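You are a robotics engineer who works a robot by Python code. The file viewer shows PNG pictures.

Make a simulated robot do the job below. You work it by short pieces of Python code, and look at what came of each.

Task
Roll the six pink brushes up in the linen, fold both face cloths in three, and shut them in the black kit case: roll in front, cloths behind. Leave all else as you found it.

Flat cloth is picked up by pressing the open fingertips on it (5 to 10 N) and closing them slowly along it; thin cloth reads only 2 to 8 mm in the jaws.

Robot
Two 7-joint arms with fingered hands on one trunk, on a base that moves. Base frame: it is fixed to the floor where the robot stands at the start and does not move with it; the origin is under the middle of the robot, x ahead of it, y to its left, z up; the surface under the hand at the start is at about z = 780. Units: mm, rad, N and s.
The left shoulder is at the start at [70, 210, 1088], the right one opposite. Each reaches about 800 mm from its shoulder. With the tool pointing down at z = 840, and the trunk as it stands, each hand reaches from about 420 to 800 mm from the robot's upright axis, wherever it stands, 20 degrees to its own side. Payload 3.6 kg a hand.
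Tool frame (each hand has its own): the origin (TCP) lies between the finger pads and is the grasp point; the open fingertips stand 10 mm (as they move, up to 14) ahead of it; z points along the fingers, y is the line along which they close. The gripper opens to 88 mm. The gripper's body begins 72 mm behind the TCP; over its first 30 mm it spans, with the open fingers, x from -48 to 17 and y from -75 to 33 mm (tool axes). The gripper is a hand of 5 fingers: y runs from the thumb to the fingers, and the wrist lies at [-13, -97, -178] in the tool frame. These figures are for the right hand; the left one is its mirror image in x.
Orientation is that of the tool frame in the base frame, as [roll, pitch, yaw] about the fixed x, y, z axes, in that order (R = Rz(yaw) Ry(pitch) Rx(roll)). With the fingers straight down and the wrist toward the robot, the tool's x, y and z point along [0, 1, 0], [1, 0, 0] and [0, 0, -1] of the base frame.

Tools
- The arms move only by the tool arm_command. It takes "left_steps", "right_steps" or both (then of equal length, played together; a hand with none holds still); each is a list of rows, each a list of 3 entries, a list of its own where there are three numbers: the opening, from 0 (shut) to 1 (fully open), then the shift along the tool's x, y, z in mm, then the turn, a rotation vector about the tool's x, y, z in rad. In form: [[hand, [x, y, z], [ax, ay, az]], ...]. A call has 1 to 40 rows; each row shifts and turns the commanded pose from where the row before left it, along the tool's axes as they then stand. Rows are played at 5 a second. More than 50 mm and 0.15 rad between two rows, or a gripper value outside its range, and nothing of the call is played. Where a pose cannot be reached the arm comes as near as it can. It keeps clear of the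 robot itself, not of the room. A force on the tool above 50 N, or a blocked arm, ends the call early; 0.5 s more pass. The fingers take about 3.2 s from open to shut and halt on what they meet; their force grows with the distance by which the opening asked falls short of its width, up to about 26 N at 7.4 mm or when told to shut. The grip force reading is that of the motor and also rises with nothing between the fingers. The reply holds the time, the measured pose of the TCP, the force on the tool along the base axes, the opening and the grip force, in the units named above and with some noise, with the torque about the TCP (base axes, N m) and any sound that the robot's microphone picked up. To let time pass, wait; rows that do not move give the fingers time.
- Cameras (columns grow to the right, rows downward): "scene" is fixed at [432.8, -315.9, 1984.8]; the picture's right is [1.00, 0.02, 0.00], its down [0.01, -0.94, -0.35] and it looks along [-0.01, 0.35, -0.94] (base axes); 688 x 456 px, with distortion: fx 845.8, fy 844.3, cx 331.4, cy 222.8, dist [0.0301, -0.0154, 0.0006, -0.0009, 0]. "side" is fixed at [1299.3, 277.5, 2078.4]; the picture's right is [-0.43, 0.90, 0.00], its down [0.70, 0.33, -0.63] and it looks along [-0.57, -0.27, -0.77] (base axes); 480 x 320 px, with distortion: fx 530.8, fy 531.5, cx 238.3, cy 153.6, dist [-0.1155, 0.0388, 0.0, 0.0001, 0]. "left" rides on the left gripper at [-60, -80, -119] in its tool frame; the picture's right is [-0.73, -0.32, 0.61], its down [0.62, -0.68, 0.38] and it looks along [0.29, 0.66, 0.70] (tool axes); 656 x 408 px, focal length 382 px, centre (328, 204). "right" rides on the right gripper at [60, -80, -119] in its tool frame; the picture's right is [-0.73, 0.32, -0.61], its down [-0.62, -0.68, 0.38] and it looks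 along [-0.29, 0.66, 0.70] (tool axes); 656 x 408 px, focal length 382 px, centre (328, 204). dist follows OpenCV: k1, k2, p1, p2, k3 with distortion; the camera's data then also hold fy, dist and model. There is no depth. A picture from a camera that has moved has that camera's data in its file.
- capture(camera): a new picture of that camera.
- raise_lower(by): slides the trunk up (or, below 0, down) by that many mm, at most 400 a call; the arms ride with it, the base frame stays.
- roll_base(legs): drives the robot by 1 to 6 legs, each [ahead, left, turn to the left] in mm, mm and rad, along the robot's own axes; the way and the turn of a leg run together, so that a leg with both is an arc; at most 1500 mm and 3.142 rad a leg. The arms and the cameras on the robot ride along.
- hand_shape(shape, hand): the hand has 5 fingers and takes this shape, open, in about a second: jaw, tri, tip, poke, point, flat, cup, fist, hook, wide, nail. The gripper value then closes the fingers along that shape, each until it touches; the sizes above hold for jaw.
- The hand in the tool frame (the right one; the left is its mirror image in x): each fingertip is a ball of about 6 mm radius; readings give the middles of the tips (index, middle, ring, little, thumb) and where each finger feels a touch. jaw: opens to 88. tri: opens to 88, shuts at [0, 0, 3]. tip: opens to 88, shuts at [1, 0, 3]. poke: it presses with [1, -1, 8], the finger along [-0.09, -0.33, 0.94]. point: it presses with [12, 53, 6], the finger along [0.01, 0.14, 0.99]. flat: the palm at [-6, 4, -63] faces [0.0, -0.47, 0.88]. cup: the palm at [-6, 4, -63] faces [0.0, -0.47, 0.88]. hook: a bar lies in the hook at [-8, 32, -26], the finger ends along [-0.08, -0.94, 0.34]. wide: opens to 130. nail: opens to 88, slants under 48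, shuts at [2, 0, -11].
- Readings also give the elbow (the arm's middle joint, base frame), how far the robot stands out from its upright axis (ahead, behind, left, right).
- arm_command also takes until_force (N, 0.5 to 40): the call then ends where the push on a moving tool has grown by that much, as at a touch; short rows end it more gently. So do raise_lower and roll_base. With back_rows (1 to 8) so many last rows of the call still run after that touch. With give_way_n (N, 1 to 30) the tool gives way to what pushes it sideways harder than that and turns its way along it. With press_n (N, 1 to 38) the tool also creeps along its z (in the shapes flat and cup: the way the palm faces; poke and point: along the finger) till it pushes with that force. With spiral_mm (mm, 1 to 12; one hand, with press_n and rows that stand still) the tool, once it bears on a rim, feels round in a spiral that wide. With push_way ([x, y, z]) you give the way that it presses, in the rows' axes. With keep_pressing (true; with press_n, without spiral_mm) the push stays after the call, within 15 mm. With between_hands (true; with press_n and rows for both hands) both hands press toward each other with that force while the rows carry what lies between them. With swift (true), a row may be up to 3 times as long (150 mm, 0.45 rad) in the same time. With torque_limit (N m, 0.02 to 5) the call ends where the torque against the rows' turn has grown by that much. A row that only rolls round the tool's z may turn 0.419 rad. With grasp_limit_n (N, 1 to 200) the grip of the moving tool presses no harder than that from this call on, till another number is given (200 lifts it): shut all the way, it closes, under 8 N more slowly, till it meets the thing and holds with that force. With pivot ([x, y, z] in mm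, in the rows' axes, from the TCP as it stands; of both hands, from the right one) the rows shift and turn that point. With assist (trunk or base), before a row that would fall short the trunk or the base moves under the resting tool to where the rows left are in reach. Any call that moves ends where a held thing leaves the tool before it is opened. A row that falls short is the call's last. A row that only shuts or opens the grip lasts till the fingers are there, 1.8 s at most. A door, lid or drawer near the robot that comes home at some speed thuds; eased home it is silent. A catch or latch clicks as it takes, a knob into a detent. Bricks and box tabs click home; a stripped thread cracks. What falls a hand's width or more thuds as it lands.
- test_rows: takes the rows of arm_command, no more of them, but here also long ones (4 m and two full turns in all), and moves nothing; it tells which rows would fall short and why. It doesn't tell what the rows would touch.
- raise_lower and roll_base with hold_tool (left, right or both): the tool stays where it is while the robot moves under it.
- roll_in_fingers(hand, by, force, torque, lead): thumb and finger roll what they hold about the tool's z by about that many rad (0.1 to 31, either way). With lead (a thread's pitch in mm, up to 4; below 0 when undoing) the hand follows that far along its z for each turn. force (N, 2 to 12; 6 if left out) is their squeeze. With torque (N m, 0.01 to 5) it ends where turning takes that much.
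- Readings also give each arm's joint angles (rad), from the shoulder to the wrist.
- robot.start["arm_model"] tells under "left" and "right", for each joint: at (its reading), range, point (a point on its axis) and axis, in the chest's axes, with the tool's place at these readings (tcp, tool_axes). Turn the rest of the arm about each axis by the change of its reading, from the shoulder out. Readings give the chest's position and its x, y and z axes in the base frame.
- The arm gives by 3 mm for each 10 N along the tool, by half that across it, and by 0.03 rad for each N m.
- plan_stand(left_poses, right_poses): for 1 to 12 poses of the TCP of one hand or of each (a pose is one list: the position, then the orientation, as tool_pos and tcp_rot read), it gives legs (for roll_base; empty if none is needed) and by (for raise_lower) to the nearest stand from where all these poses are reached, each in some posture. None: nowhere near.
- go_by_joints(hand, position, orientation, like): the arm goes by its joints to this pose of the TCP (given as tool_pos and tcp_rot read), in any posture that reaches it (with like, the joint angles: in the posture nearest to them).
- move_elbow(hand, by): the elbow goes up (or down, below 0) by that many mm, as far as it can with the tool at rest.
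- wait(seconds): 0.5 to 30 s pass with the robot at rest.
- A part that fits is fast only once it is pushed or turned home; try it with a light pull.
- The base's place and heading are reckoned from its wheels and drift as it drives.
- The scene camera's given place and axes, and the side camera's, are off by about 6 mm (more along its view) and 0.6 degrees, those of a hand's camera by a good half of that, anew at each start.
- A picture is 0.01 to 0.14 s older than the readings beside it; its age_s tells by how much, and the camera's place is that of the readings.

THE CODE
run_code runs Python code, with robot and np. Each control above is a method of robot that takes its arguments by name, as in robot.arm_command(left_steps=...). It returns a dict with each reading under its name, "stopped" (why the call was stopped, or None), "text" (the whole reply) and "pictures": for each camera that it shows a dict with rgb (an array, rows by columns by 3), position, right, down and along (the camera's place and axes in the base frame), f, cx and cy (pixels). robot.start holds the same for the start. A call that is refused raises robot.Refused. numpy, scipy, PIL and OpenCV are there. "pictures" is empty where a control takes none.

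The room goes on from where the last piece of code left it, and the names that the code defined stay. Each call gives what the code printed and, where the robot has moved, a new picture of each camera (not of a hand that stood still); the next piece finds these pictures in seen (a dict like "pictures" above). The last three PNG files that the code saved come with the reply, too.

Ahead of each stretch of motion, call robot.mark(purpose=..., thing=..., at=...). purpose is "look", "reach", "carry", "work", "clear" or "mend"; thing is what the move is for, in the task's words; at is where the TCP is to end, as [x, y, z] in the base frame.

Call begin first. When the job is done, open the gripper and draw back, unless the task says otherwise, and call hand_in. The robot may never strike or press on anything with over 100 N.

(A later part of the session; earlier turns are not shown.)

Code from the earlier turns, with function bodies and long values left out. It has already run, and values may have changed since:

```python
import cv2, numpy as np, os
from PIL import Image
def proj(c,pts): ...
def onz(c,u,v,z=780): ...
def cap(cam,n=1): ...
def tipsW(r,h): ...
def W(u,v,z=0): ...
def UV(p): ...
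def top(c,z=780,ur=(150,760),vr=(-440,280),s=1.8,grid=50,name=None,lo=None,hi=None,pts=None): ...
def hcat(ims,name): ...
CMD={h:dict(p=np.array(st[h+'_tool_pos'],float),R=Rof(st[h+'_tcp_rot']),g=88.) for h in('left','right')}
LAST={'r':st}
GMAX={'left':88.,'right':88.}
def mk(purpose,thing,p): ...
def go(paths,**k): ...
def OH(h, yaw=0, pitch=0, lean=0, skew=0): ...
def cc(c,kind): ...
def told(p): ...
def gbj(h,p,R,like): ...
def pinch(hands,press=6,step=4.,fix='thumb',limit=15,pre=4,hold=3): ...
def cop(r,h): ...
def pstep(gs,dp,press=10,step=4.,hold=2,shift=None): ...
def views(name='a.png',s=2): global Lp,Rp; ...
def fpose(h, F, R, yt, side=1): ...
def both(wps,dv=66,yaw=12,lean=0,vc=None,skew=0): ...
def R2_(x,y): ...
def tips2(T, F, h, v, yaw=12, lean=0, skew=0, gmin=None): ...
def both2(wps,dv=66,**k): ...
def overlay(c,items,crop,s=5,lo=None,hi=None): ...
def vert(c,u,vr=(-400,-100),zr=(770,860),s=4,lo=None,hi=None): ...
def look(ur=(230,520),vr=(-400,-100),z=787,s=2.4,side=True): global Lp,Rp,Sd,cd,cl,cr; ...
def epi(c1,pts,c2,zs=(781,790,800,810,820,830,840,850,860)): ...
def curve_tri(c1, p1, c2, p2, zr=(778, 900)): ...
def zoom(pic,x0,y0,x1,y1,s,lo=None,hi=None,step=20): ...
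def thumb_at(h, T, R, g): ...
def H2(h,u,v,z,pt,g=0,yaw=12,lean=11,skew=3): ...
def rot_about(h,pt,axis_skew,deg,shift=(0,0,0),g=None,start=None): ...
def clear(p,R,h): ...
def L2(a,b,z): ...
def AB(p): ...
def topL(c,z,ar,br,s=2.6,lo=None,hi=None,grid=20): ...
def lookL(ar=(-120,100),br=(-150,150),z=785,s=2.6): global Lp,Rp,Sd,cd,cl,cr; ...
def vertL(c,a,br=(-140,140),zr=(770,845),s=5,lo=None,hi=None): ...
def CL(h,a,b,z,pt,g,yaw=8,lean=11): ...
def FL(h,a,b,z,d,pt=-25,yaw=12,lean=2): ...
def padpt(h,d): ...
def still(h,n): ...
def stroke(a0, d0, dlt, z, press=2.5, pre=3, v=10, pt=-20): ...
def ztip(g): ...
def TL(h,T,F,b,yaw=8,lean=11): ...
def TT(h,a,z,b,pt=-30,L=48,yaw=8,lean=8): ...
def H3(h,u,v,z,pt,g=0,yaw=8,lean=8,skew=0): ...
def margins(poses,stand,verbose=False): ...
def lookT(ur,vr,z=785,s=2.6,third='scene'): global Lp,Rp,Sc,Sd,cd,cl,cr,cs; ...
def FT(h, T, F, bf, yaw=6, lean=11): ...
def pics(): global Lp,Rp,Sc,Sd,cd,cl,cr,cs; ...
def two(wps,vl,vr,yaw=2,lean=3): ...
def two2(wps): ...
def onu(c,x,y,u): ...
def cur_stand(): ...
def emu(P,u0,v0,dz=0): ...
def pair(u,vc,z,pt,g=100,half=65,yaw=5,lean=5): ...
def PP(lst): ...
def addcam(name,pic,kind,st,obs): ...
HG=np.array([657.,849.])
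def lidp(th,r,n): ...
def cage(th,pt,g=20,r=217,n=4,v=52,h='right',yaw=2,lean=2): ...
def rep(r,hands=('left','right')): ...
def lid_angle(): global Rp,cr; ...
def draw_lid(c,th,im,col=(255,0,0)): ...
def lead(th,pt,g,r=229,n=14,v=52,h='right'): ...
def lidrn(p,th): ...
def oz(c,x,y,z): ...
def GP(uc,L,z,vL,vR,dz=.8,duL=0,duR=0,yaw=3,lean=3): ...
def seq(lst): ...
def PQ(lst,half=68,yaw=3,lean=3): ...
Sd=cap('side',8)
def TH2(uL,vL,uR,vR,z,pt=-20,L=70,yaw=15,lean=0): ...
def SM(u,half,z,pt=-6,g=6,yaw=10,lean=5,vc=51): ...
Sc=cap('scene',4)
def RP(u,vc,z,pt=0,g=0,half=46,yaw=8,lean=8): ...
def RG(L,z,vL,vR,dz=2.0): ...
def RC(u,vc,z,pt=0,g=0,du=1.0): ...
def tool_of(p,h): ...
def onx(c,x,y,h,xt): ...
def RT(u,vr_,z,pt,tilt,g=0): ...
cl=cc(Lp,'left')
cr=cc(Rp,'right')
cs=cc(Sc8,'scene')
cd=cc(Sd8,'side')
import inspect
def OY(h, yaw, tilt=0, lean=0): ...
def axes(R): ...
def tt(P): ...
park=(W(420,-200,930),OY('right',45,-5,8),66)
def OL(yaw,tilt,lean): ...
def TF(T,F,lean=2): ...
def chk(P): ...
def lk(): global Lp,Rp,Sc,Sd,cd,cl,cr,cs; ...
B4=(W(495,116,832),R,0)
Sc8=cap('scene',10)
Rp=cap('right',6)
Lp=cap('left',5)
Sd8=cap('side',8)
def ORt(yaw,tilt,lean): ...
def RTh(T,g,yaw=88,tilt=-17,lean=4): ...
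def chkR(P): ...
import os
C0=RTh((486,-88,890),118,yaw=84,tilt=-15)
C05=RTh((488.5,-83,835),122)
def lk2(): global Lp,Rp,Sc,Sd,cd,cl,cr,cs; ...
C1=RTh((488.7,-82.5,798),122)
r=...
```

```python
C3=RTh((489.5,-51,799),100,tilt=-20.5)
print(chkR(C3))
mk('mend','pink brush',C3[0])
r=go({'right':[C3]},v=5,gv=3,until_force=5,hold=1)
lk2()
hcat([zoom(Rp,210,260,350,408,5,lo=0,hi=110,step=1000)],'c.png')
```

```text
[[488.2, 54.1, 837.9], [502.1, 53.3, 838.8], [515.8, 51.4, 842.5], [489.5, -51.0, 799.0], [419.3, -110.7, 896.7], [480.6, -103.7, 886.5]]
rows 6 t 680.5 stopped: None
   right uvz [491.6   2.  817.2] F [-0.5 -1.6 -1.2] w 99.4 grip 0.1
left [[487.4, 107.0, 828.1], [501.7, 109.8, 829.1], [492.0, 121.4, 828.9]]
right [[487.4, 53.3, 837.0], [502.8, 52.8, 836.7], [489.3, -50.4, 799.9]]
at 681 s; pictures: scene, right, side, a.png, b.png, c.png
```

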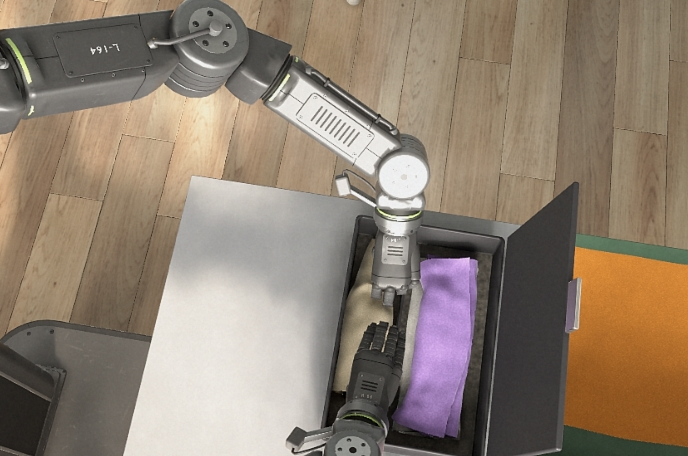

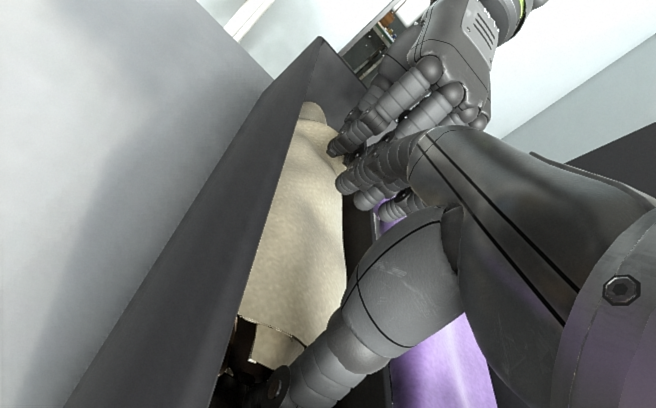

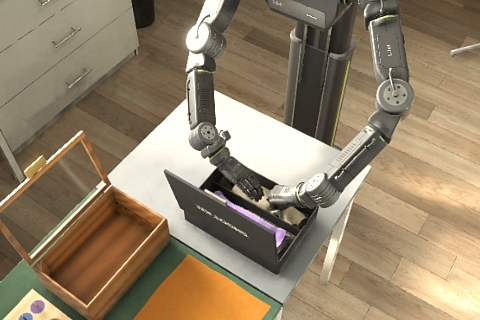

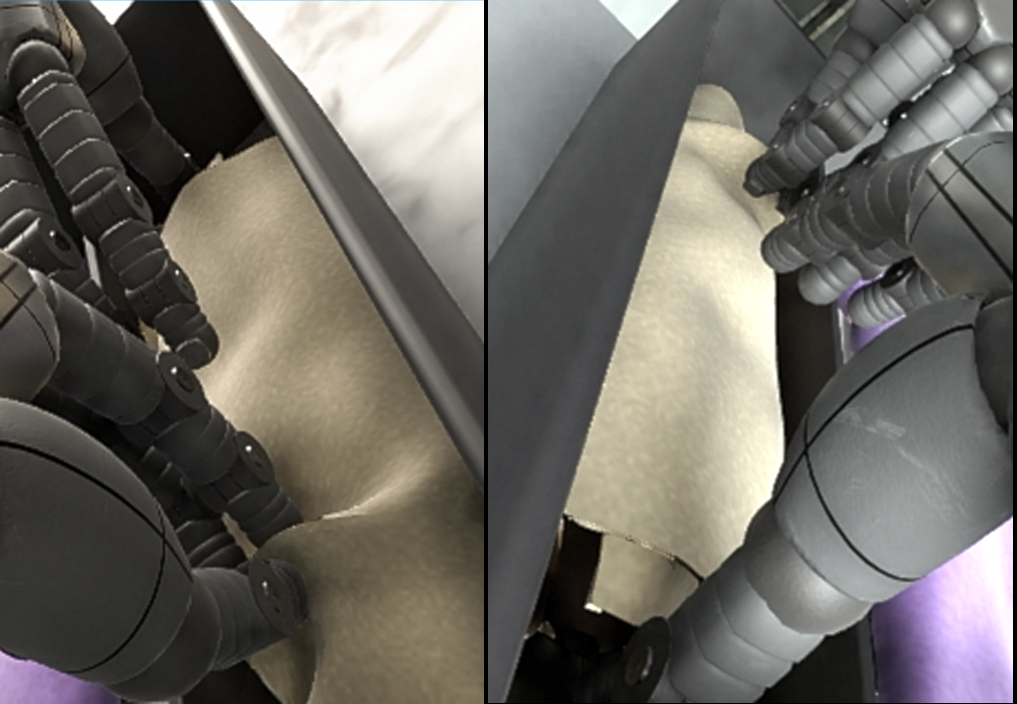

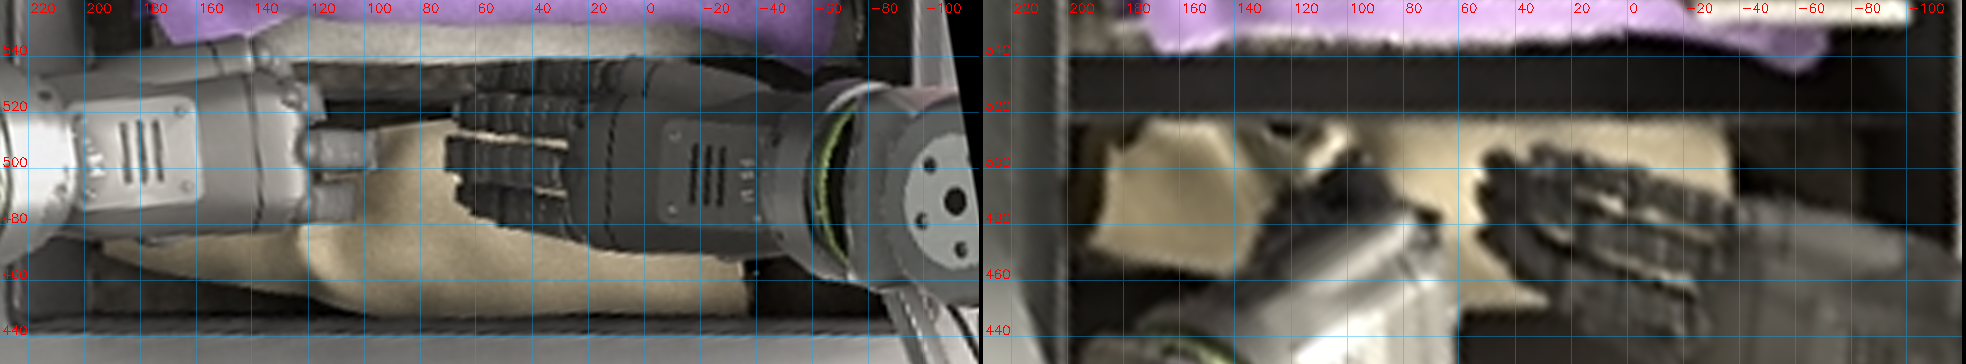

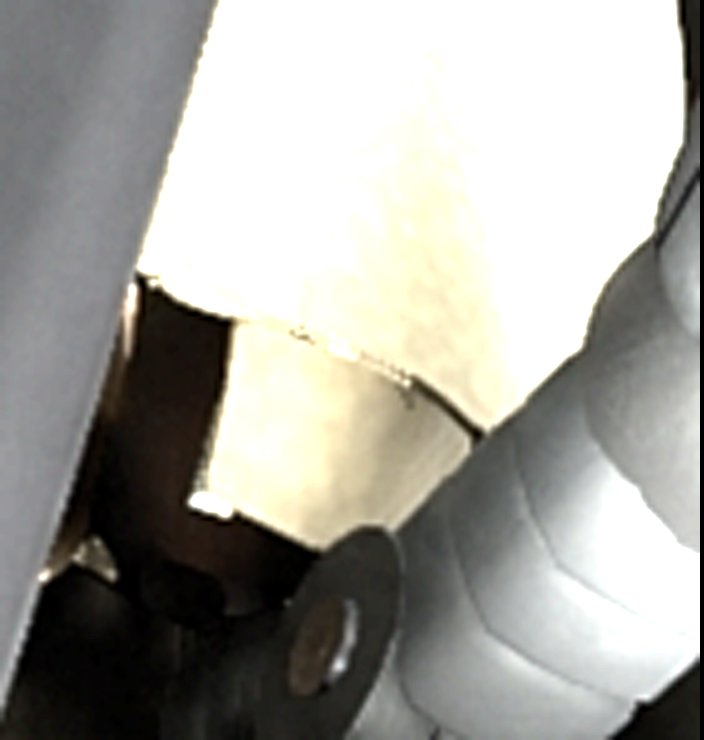

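```python
D1=RTh((489,-66,803),104,tilt=-20);D2=RTh((487,-74,885),100,yaw=82,tilt=-14)
p,R,g=B4
E0=(W(496,115,829),R,0);E1=(W(497,119,827),R,22);E2=(W(496,120,868),OL(76,-8,4),30)
mk('clear','linen',E2[0])
try:
    r=go({'right':[D1,D2,park],'left':[E0,E1,E2]},v=[10,22,40],w=.14,gv=5.5,hold=1)
except RuntimeError as e: print('EXC',e)
lookT((430,560),(-120,230),z=815,s=2.8)
```

```text
rows 13 t 684.4 stopped: None
   right uvz [ 419.7 -200.2  930. ] F [-1.  -0.6 -0.2] w 68.3 grip 0.0
   left uvz [494.6 119.9 867.3] F [ 0.6 -0.3 -0.4] w 29.4 grip 0.0
left [[492.3, 97.7, 866.4], [508.1, 101.6, 867.8], [508.8, 136.1, 913.3], [489.5, 140.0, 861.9]]
right [[442.9, -167.8, 930.1], [453.8, -178.9, 929.3], [464.3, -188.4, 930.2], [392.9, -227.9, 923.4]]
at 684 s; pictures: scene, right, left, side, a.png, b.png, c.png
```

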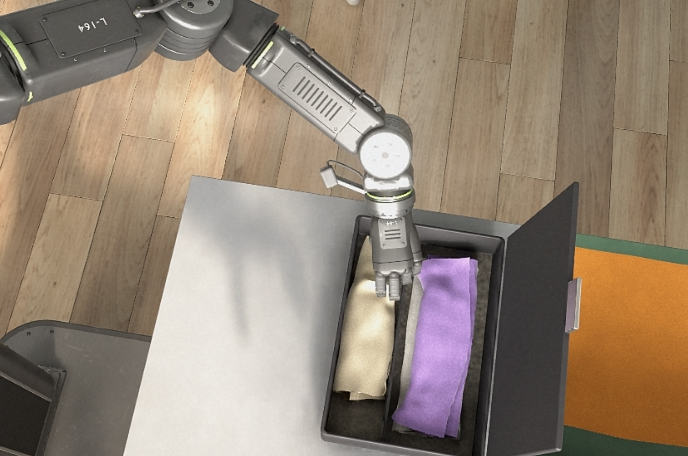

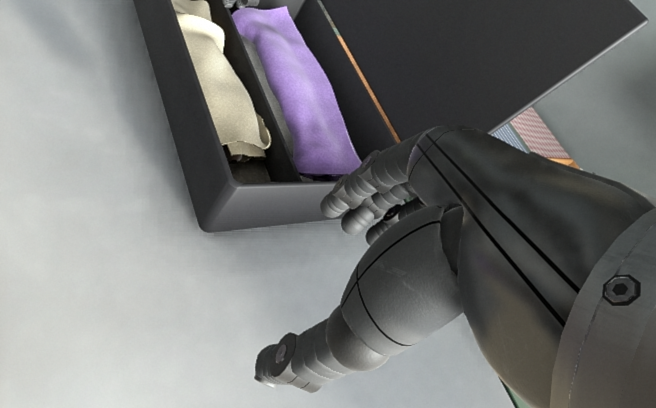

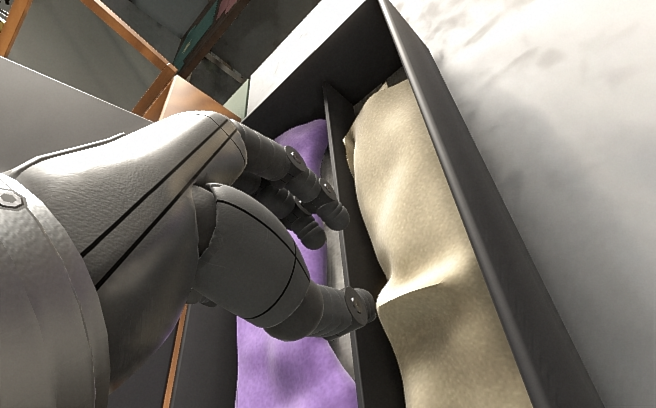

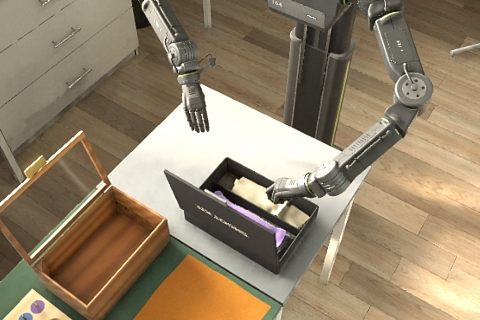

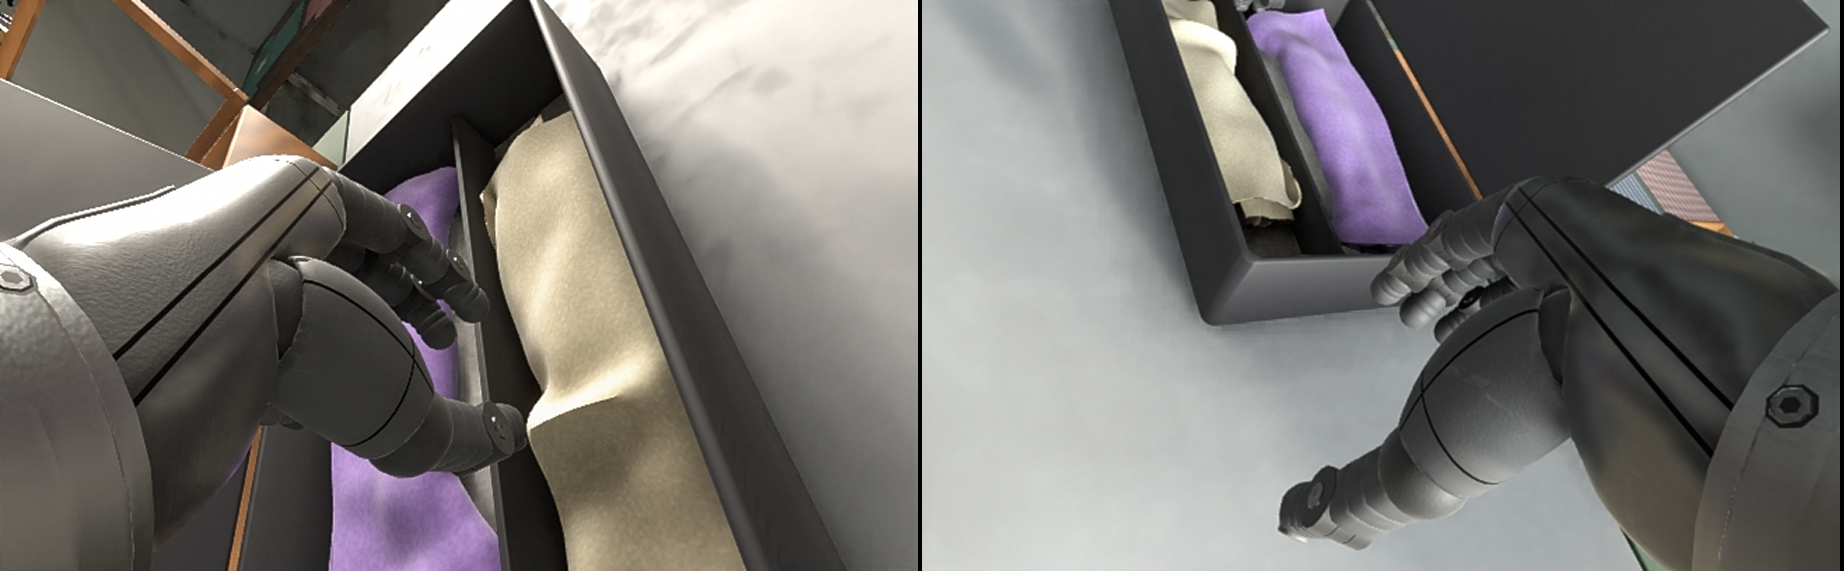

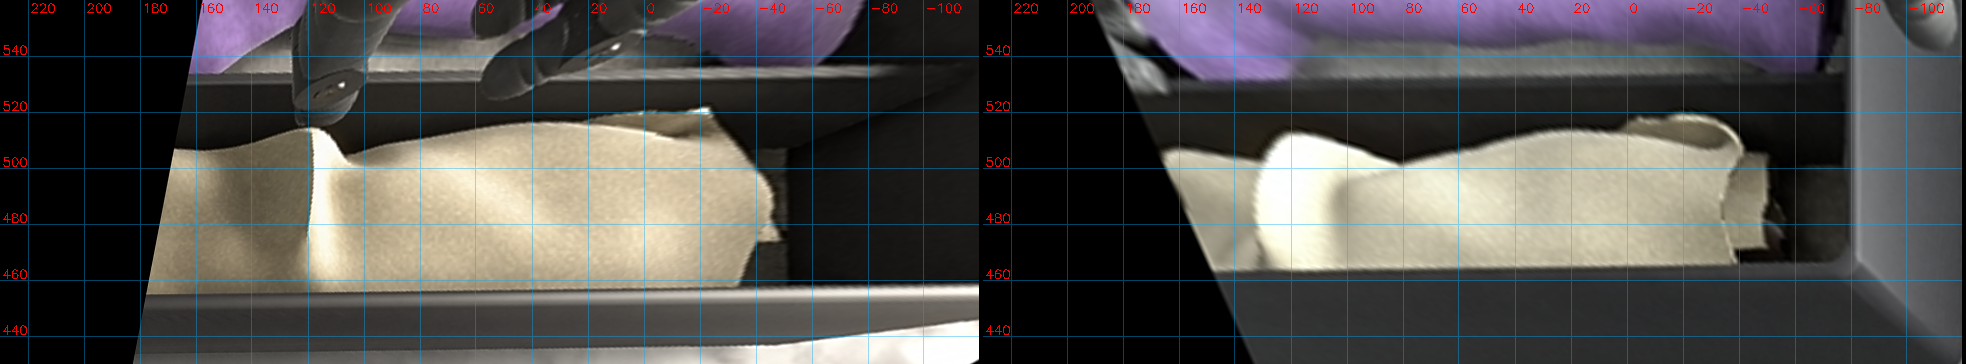

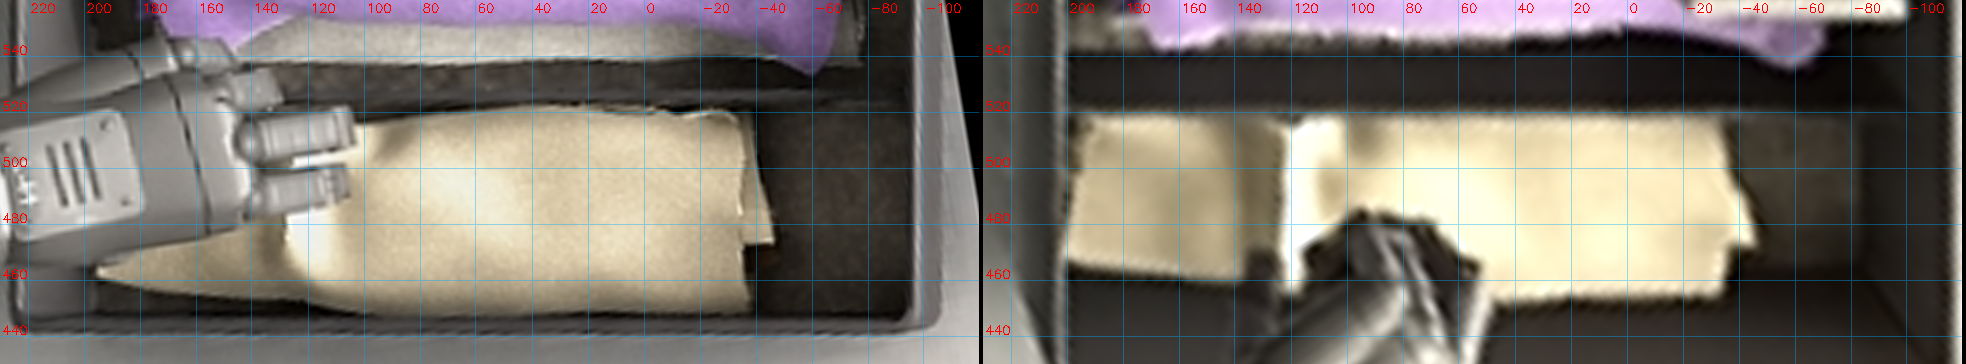

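```python
Rp=cap('right',8);Lp=cap('left',5);Sc8=cap('scene',10)
hcat([zoom(Rp,205,105,295,190,8,lo=0,hi=210,step=1000),zoom(Sc8,325,225,500,445,3.1,lo=10,hi=240,step=1000)],'a.png')
hcat([zoom(Rp,160,0,300,110,5,step=10),zoom(Lp,360,240,480,350,5,step=10)],'b.png')
```

```text
at 684 s; pictures: a.png, b.png
```

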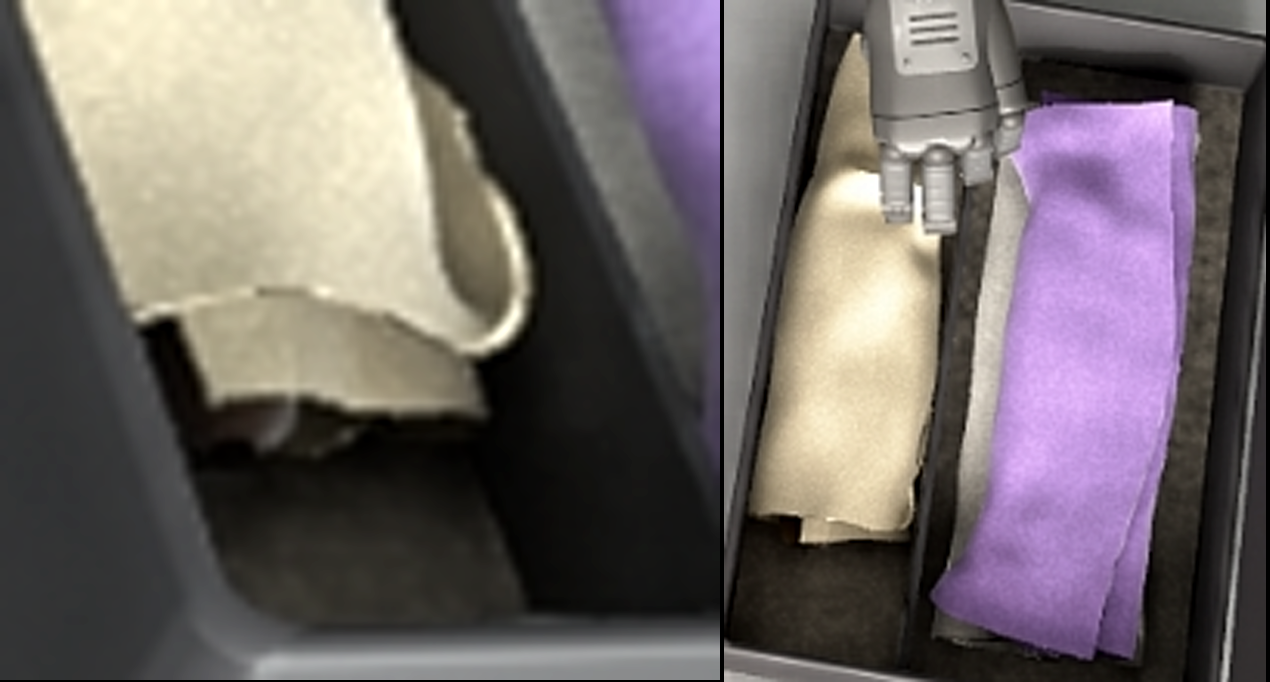

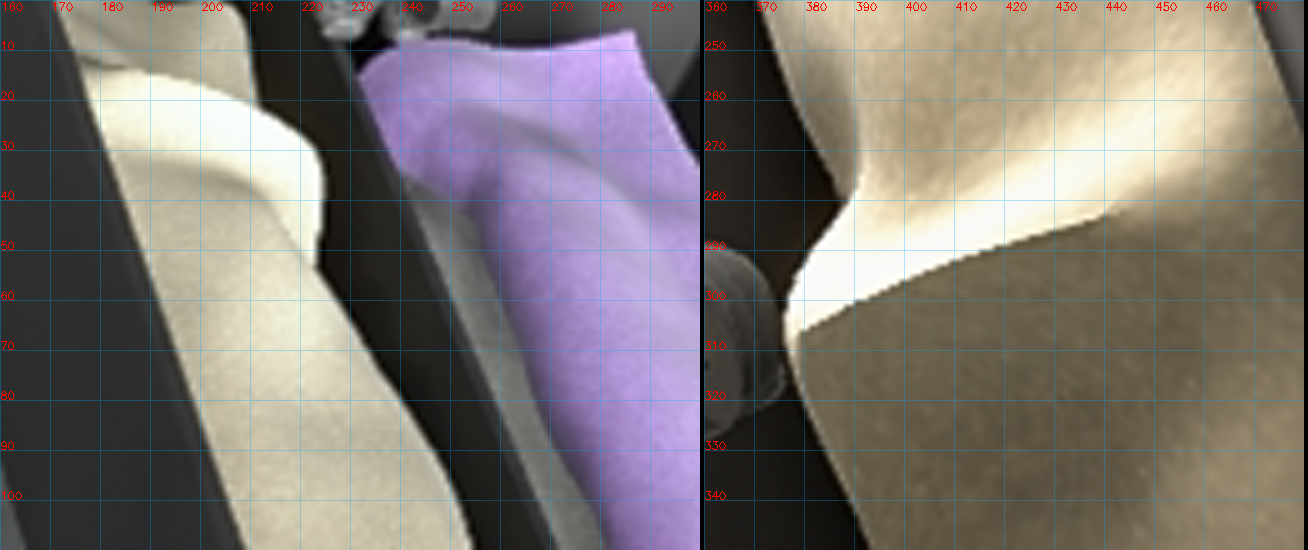

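```python
Sd8=cap('side',8)
def ovl(pic,c,box,s,th):
    x0,y0,x1,y1=box;im=zoom(pic,x0,y0,x1,y1,s,step=1000)
    def P(r,n,v):
        q=lidp(th,r,n);x=proj(c,W(q[0],v,q[1]))[0];return (int((x[0]+.5-x0)*s),int((x[1]+.5-y0)*s))
    for r,n,v in[(238,2.5,25),(238,2.5,84),(238,7.5,25),(238,7.5,84),(215,2.5,25),(215,2.5,84),(213,0,-103),(213,0,213),(213,8,-103),(213,8,213)]:
        cv2.circle(im,P(r,n,v),2,(0,255,0),-1)
    return im
hcat([ovl(Sc8,cs,(540,170,610,456),3,100.5),ovl(Sc8,cs,(555,265,600,345),10,100.5),ovl(Sd8,cd,(150,150,300,290),6,100.5)],'a.png')
print(HG)
arc=[(101,-30,24),(95,-29,20),(86,-30,18),(74,-32,18),(60,-36,18),(45,-40,18),(32,-44,19),(20,-45,20),(10,-45,21),(3,-45,22),(0,-45,24)]
def up(P,dz,du=0): return (P[0]+W(du,0,dz)-W(0,0,0),P[1],P[2])
L0=lead(104.5,-29,41,227,19,v=54,h='left')
print(AB(L0[0]),[list(AB(L0[0]+L0[1]@np.array([0,s*(41/2+6),3]))) for s in(-1,1)])
for th,pt,g in arc:
    p,R,g=cage(th,pt,g,215,4,54,'left');print(th,AB(p),[np.round(lidrn(th,AB(p+R@np.array([0,s*(g/2+6),3]))[[0,2]]),1) for s in(-1,1)] if True else '')
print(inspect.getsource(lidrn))
```

```text
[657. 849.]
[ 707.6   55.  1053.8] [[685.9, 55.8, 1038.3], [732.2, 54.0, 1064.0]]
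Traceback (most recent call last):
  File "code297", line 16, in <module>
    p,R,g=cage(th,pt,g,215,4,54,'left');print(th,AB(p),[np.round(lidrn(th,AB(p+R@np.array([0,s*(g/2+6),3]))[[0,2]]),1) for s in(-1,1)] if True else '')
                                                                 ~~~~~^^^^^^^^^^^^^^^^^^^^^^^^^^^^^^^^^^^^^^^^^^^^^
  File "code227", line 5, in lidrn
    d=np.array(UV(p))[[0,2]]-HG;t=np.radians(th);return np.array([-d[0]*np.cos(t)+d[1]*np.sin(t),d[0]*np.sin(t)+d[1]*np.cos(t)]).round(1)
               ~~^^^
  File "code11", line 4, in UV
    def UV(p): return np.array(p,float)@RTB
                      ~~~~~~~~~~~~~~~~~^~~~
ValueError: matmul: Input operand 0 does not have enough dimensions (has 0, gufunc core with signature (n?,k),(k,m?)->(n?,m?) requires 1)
at 684 s; pictures: a.png
```

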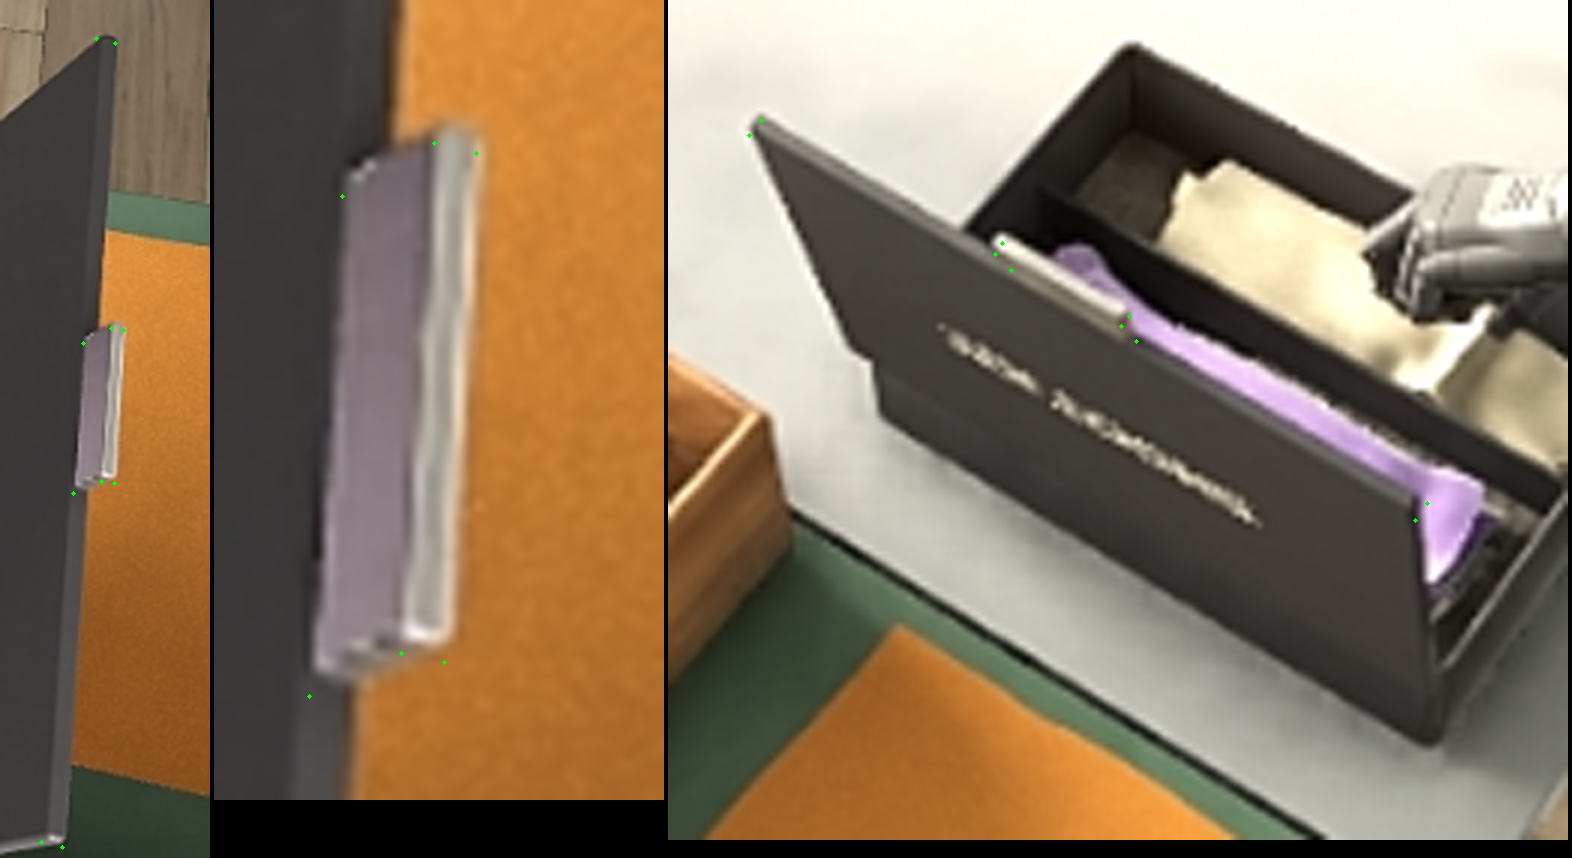

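```python
VT=55
Ra=OH('left',2,-29,2)
appr=[(W(545,100,965),OH('left',45,-15,3),70),(W(655,VT+3,1094),OH('left',6,-27,2),48),(W(696,VT,1091),Ra,44),(W(698,VT,1062),Ra,38)]
ARC=[cage(th,pt,g,215,4,VT,'left') for th,pt,g in arc]
for (th,pt,g),(p,R,_) in zip(arc,ARC):
    print(th,AB(p),[list(lidrn(p+R@np.array([0,s*(g/2+6),3]),th)) for s in(-1,1)])
for p,R,g in appr[1:]: print([list(lidrn(p+R@np.array([0,s*(g/2+6),3]),100.5)) for s in(-1,1)])
out=[(W(405,VT,856),OH('left',2,-45,2),30),(W(360,VT,866),OH('left',2,-34,2),40)]
print(tt({'left':appr+ARC[:1]}))
print(tt({'left':appr+ARC+out}))
```

```text
101 [ 700.7   55.1 1061.5] [[202.8, -9.2], [226.4, 17.9]]
95 [ 678.5   55.1 1065. ] [[205.6, -9.0], [223.5, 17.5]]
86 [ 644.7   55.1 1065.9] [[208.0, -9.3], [221.1, 17.7]]
74 [ 600.3   55.1 1058.9] [[210.4, -10.3], [218.7, 18.5]]
60 [ 551.5   55.1 1039.2] [[212.9, -10.9], [216.1, 19.0]]
45 [ 506.2   55.1 1005.8] [[215.8, -11.0], [213.2, 18.9]]
32 [475.1  55.1 968.1] [[218.3, -11.2], [210.8, 18.9]]
20 [454.6  55.1 928.1] [[221.3, -10.7], [207.8, 18.3]]
10 [444.2  55.1 892. ] [[224.0, -9.8], [205.1, 17.2]]
3 [440.7  55.1 866. ] [[226.0, -9.0], [203.3, 16.3]]
0 [440.2  55.1 854.8] [[227.4, -9.1], [201.9, 16.4]]
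[[220.0, -68.5], [256.3, -21.1]]
[[224.9, -25.4], [260.5, 17.7]]
[[198.7, -15.9], [230.5, 22.7]]
every row is in reach
every row is in reach
at 684 s; pictures: scene, side
```

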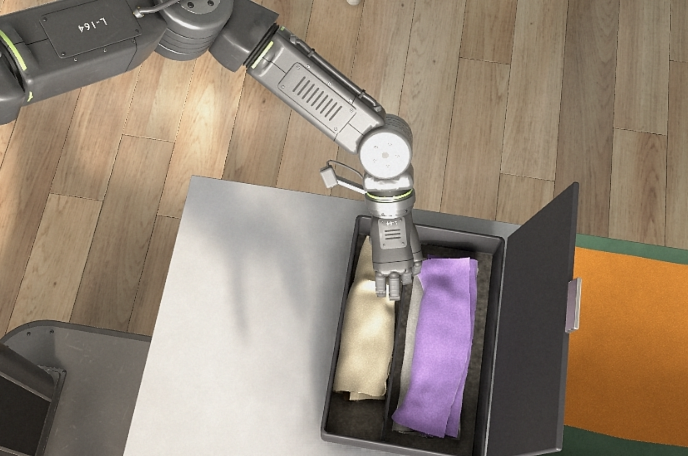

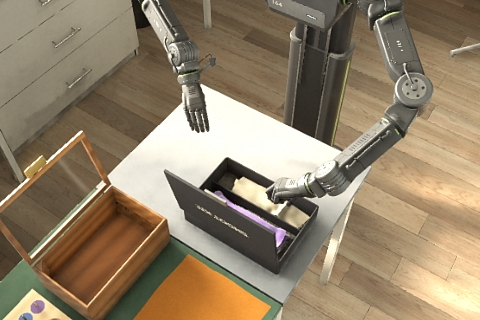

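```python
mk('reach','lid of the black kit case',ARC[0][0])
r=robot.hand_shape(shape='jaw',hand='left');LAST['r']=r
GMAX['left']=88.;CMD['left']['g']=88.
r=go({'left':appr+ARC[:1]},v=[42,42,30,16,10],w=.14,gv=5.5,hold=1)
print([list(lidrn(x,100.5)) for x in tipsW(r,'left')],[l for l in r['text'].split('\n') if 'touch' in l])
Lp=cap('left',2);Sc=cap('scene',4);Sd=cap('side',4)
hcat([Lp['rgb'],zoom(Sc,500,230,640,370,3,step=1000),zoom(Sd,160,140,280,260,3.5,step=1000)],'a.png')
```

```text
rows 16 t 689.2 stopped: None
   left uvz [ 699.5   55.1 1061.3] F [-0.3  0.4  0.4] w 24.4 grip 0.0
[[225.7, 17.5], [225.1, 19.1], [227.5, 18.6], [238.6, 14.0], [202.7, -9.6]] ['left_touch: [-, -, -, -, [0.1, -12.9, 6.1]]']
at 689 s; pictures: scene, left, side, a.png
```

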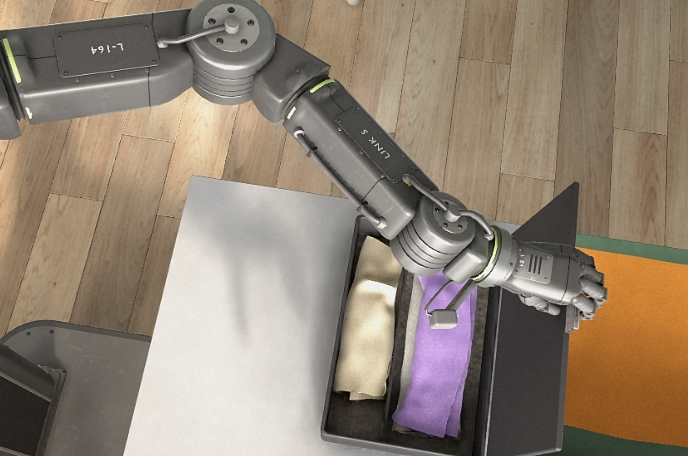

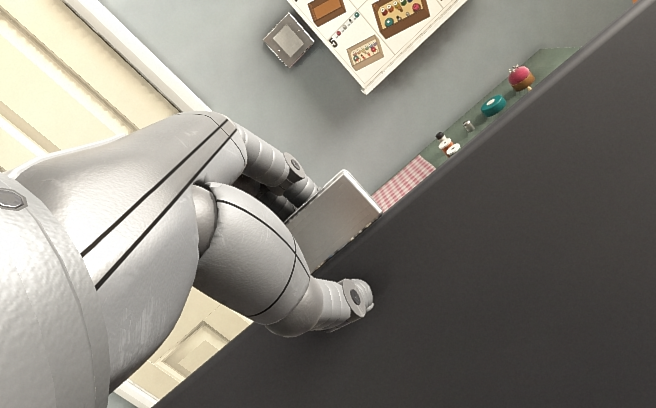

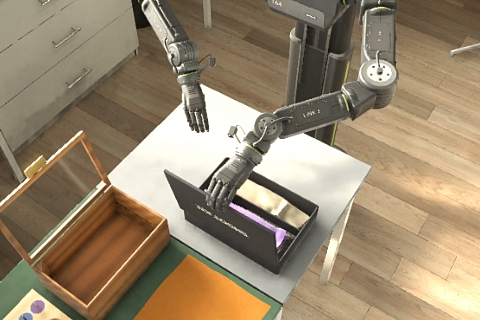

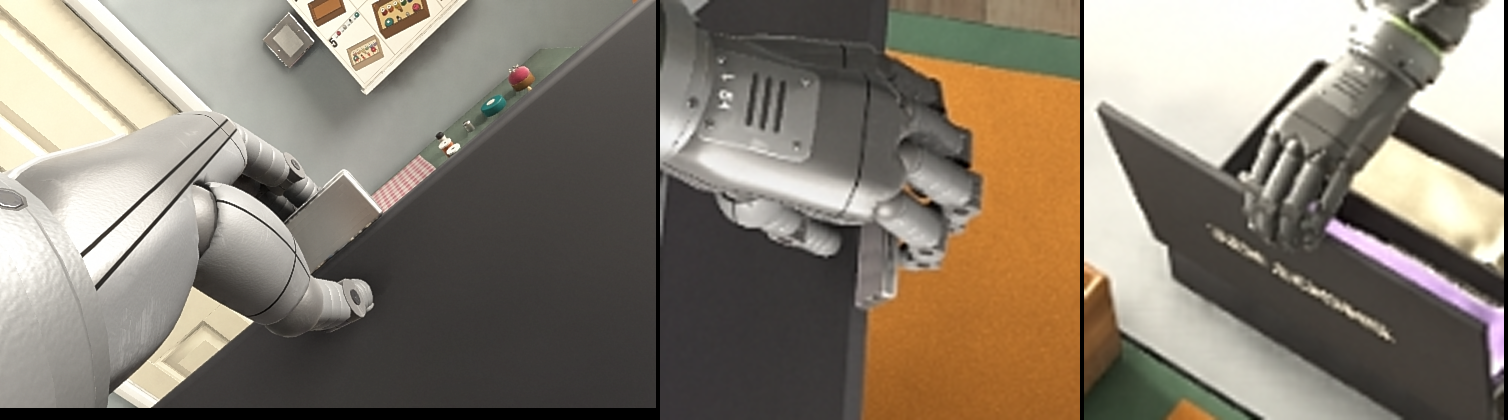

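```python
HG=np.array([655.5,849.])
ARC=[cage(th,pt,g,215 if th>15 else 216,4,VT,'left') for th,pt,g in arc]
mk('work','lid of the black kit case',ARC[8][0])
r=go({'left':ARC[1:9]},v=[10,16,22,24,24,24,20,14],w=.12,gv=5.5,hold=1)
print([list(lidrn(x,10)) for x in tipsW(r,'left')],[l for l in r['text'].split('\n') if 'touch' in l])
Lp=cap('left',2);Sc=cap('scene',4);Sd=cap('side',4);Rp=cap('right',2)
hcat([Lp['rgb'],Rp['rgb']],'a.png')
```

```text
rows 20 t 693.7 stopped: None
   left uvz [440.3  54.6 891.1] F [-0.1  1.4  0.3] w 20.0 grip 0.1
[[206.9, 15.4], [207.4, 16.1], [208.3, 18.6], [215.3, 25.3], [227.0, -12.6]] ['left_touch: [-, -, -, -, [0.1, -18.4, -12.9]]']
at 694 s; pictures: scene, left, side, a.png
```

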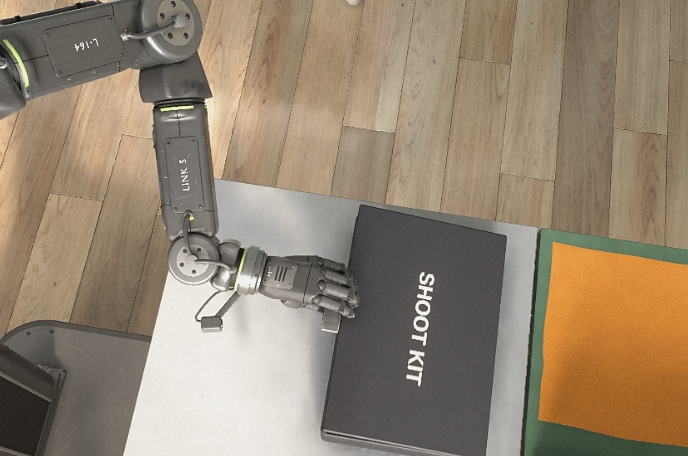

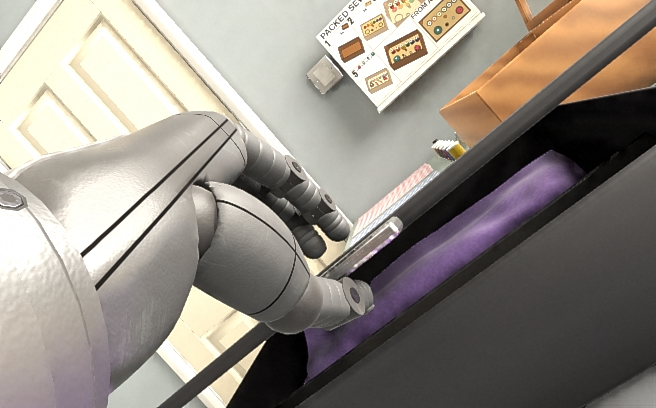

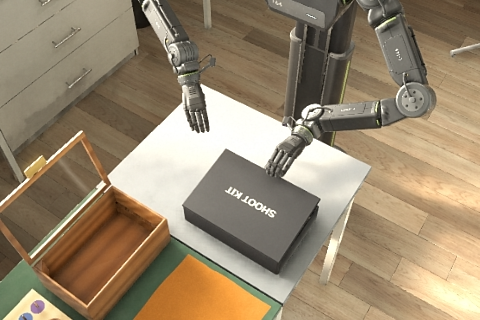

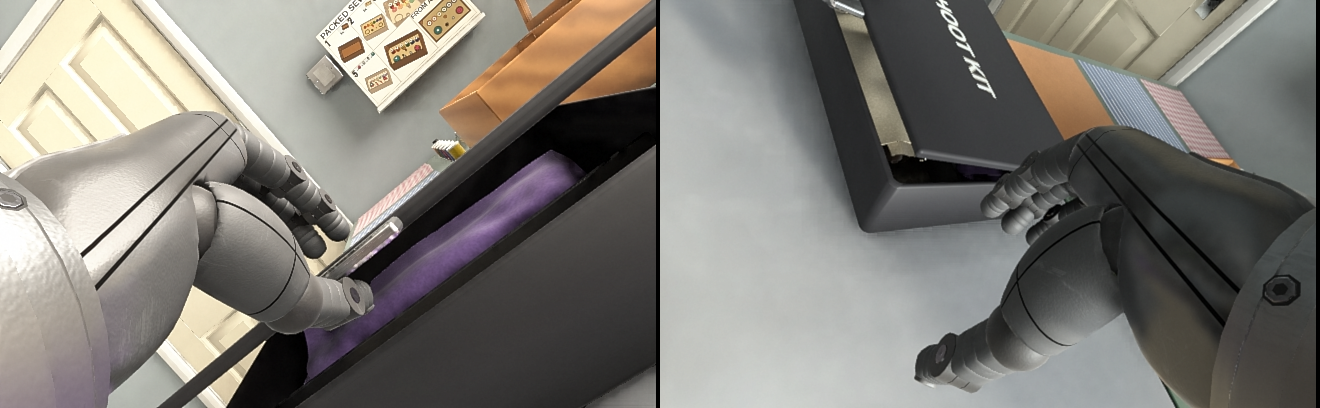

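```python
F1=cage(3,-45,22,216,4,VT,'left');F2=cage(0,-45,25,216.5,3.5,VT,'left')
mk('work','lid of the black kit case',F2[0])
r=go({'left':[F1,F2]},v=[7,3.5],gv=3,hold=2,until_force=8)
print([list(lidrn(x,0)) for x in tipsW(r,'left')],[l for l in r['text'].split('\n') if 'touch' in l or 'left_mean' in l or 'sound' in l])
Lp=cap('left',3);Sc=cap('scene',4);Sd=cap('side',4);Rp=cap('right',3)
hcat([zoom(Lp,280,60,656,330,2.4,lo=0,hi=170,step=1000),zoom(Rp,130,0,430,240,2.7,lo=0,hi=170,step=1000)],'a.png')
```

```text
rows 10 t 696.1 stopped: None
   left uvz [436.4  54.9 853.7] F [0.3 0.9 1. ] w 22.1 grip 0.1
   heard: thud
[[203.1, 13.9], [202.8, 16.1], [204.8, 18.6], [209.8, 24.8], [229.8, -10.9]] ['left_mean force: [0.33, 0.74, 0.81]']
at 696 s; pictures: scene, left, side, a.png
```

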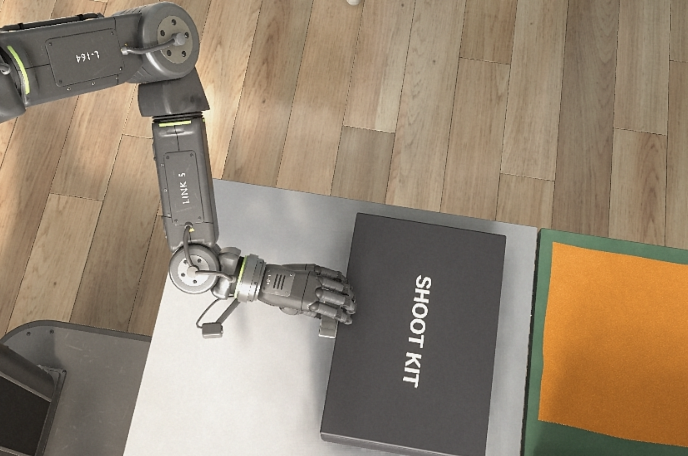

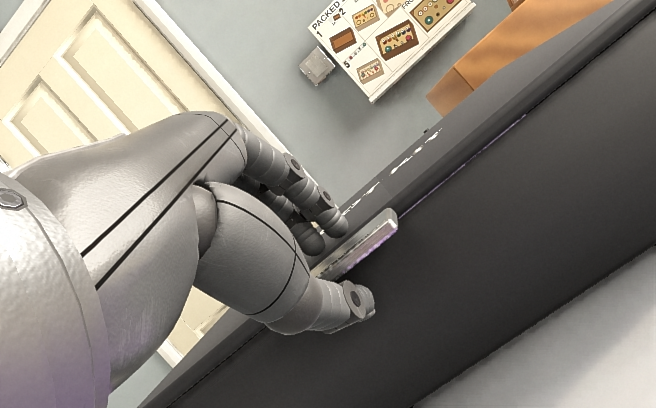

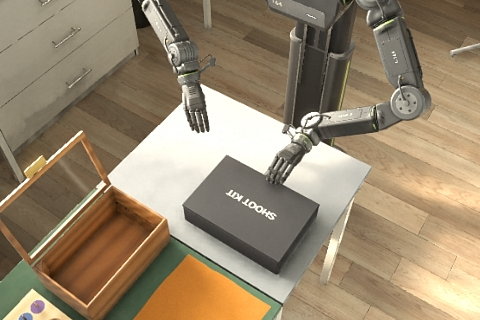

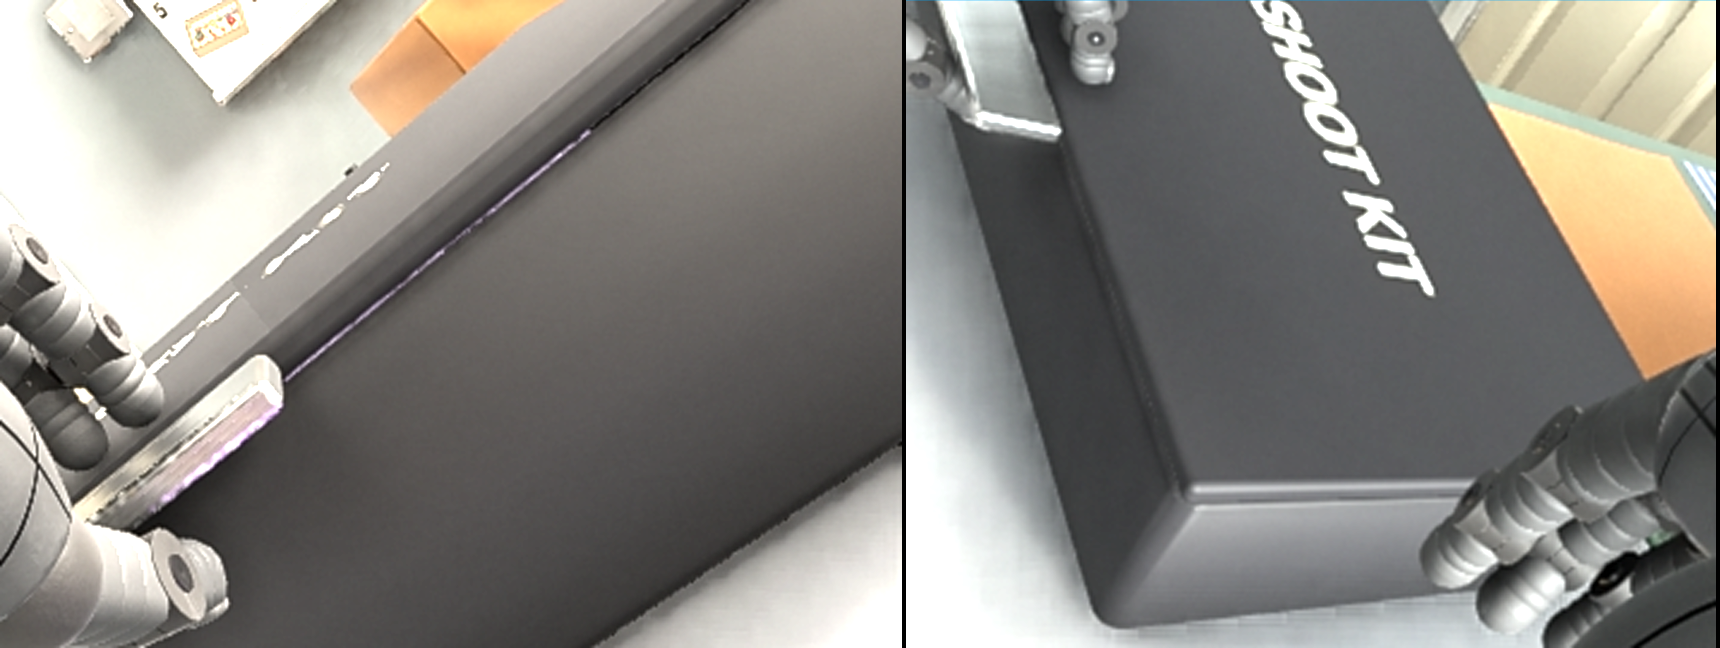

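```python
R45=OH('left',2,-45,2)
Lw=[(W(427,VT,854.5),R45,33),(W(400,VT,855),R45,48),(W(360,VT+10,875),OH('left',4,-36,2),70),(W(330,110,935),OH('left',8,-20,4),88)]
pk=park
Rw=[(W(417,-200,930),pk[1],72),(W(405,-200,931),pk[1],82),(W(375,-200,933),OY('right',35,-10,6),92),(W(330,-200,935),OY('right',20,-20,4),100)]
mk('clear','black kit case',Lw[-1][0])
r=go({'left':Lw,'right':Rw},v=[8,16,30,36],w=.13,gv=5.5,hold=2)
Lp=cap('left',3);Sc=cap('scene',4);Sd=cap('side',4);Rp=cap('right',3)
hcat([Lp['rgb'],Rp['rgb']],'a.png')
o=np.array(Image.open('o_scene.png').convert('RGB'));o2=np.array(Image.open('o_side.png').convert('RGB'));print(o.shape,o2.shape,[k for k in robot.start['pictures']])
st=robot.start['pictures']
hcat([st['scene']['rgb'],Sc['rgb']],'b.png');hcat([cv2.resize(x,None,fx=1.8,fy=1.8,interpolation=cv2.INTER_CUBIC) for x in(st['side']['rgb'],Sd['rgb'])],'c.png')
```

```text
rows 14 t 699.3 stopped: None
   left uvz [328.9 109.8 933.9] F [0.3 0.  0.2] w 87.4 grip 0.1
   right uvz [ 330.9 -199.4  934.3] F [ 0.  -2.2 -0.5] w 96.6 grip 0.0
(1050, 1190, 3) (1050, 1190, 3) ['scene', 'right', 'left', 'side']
at 699 s; pictures: scene, right, left, side, a.png, b.png, c.png
```

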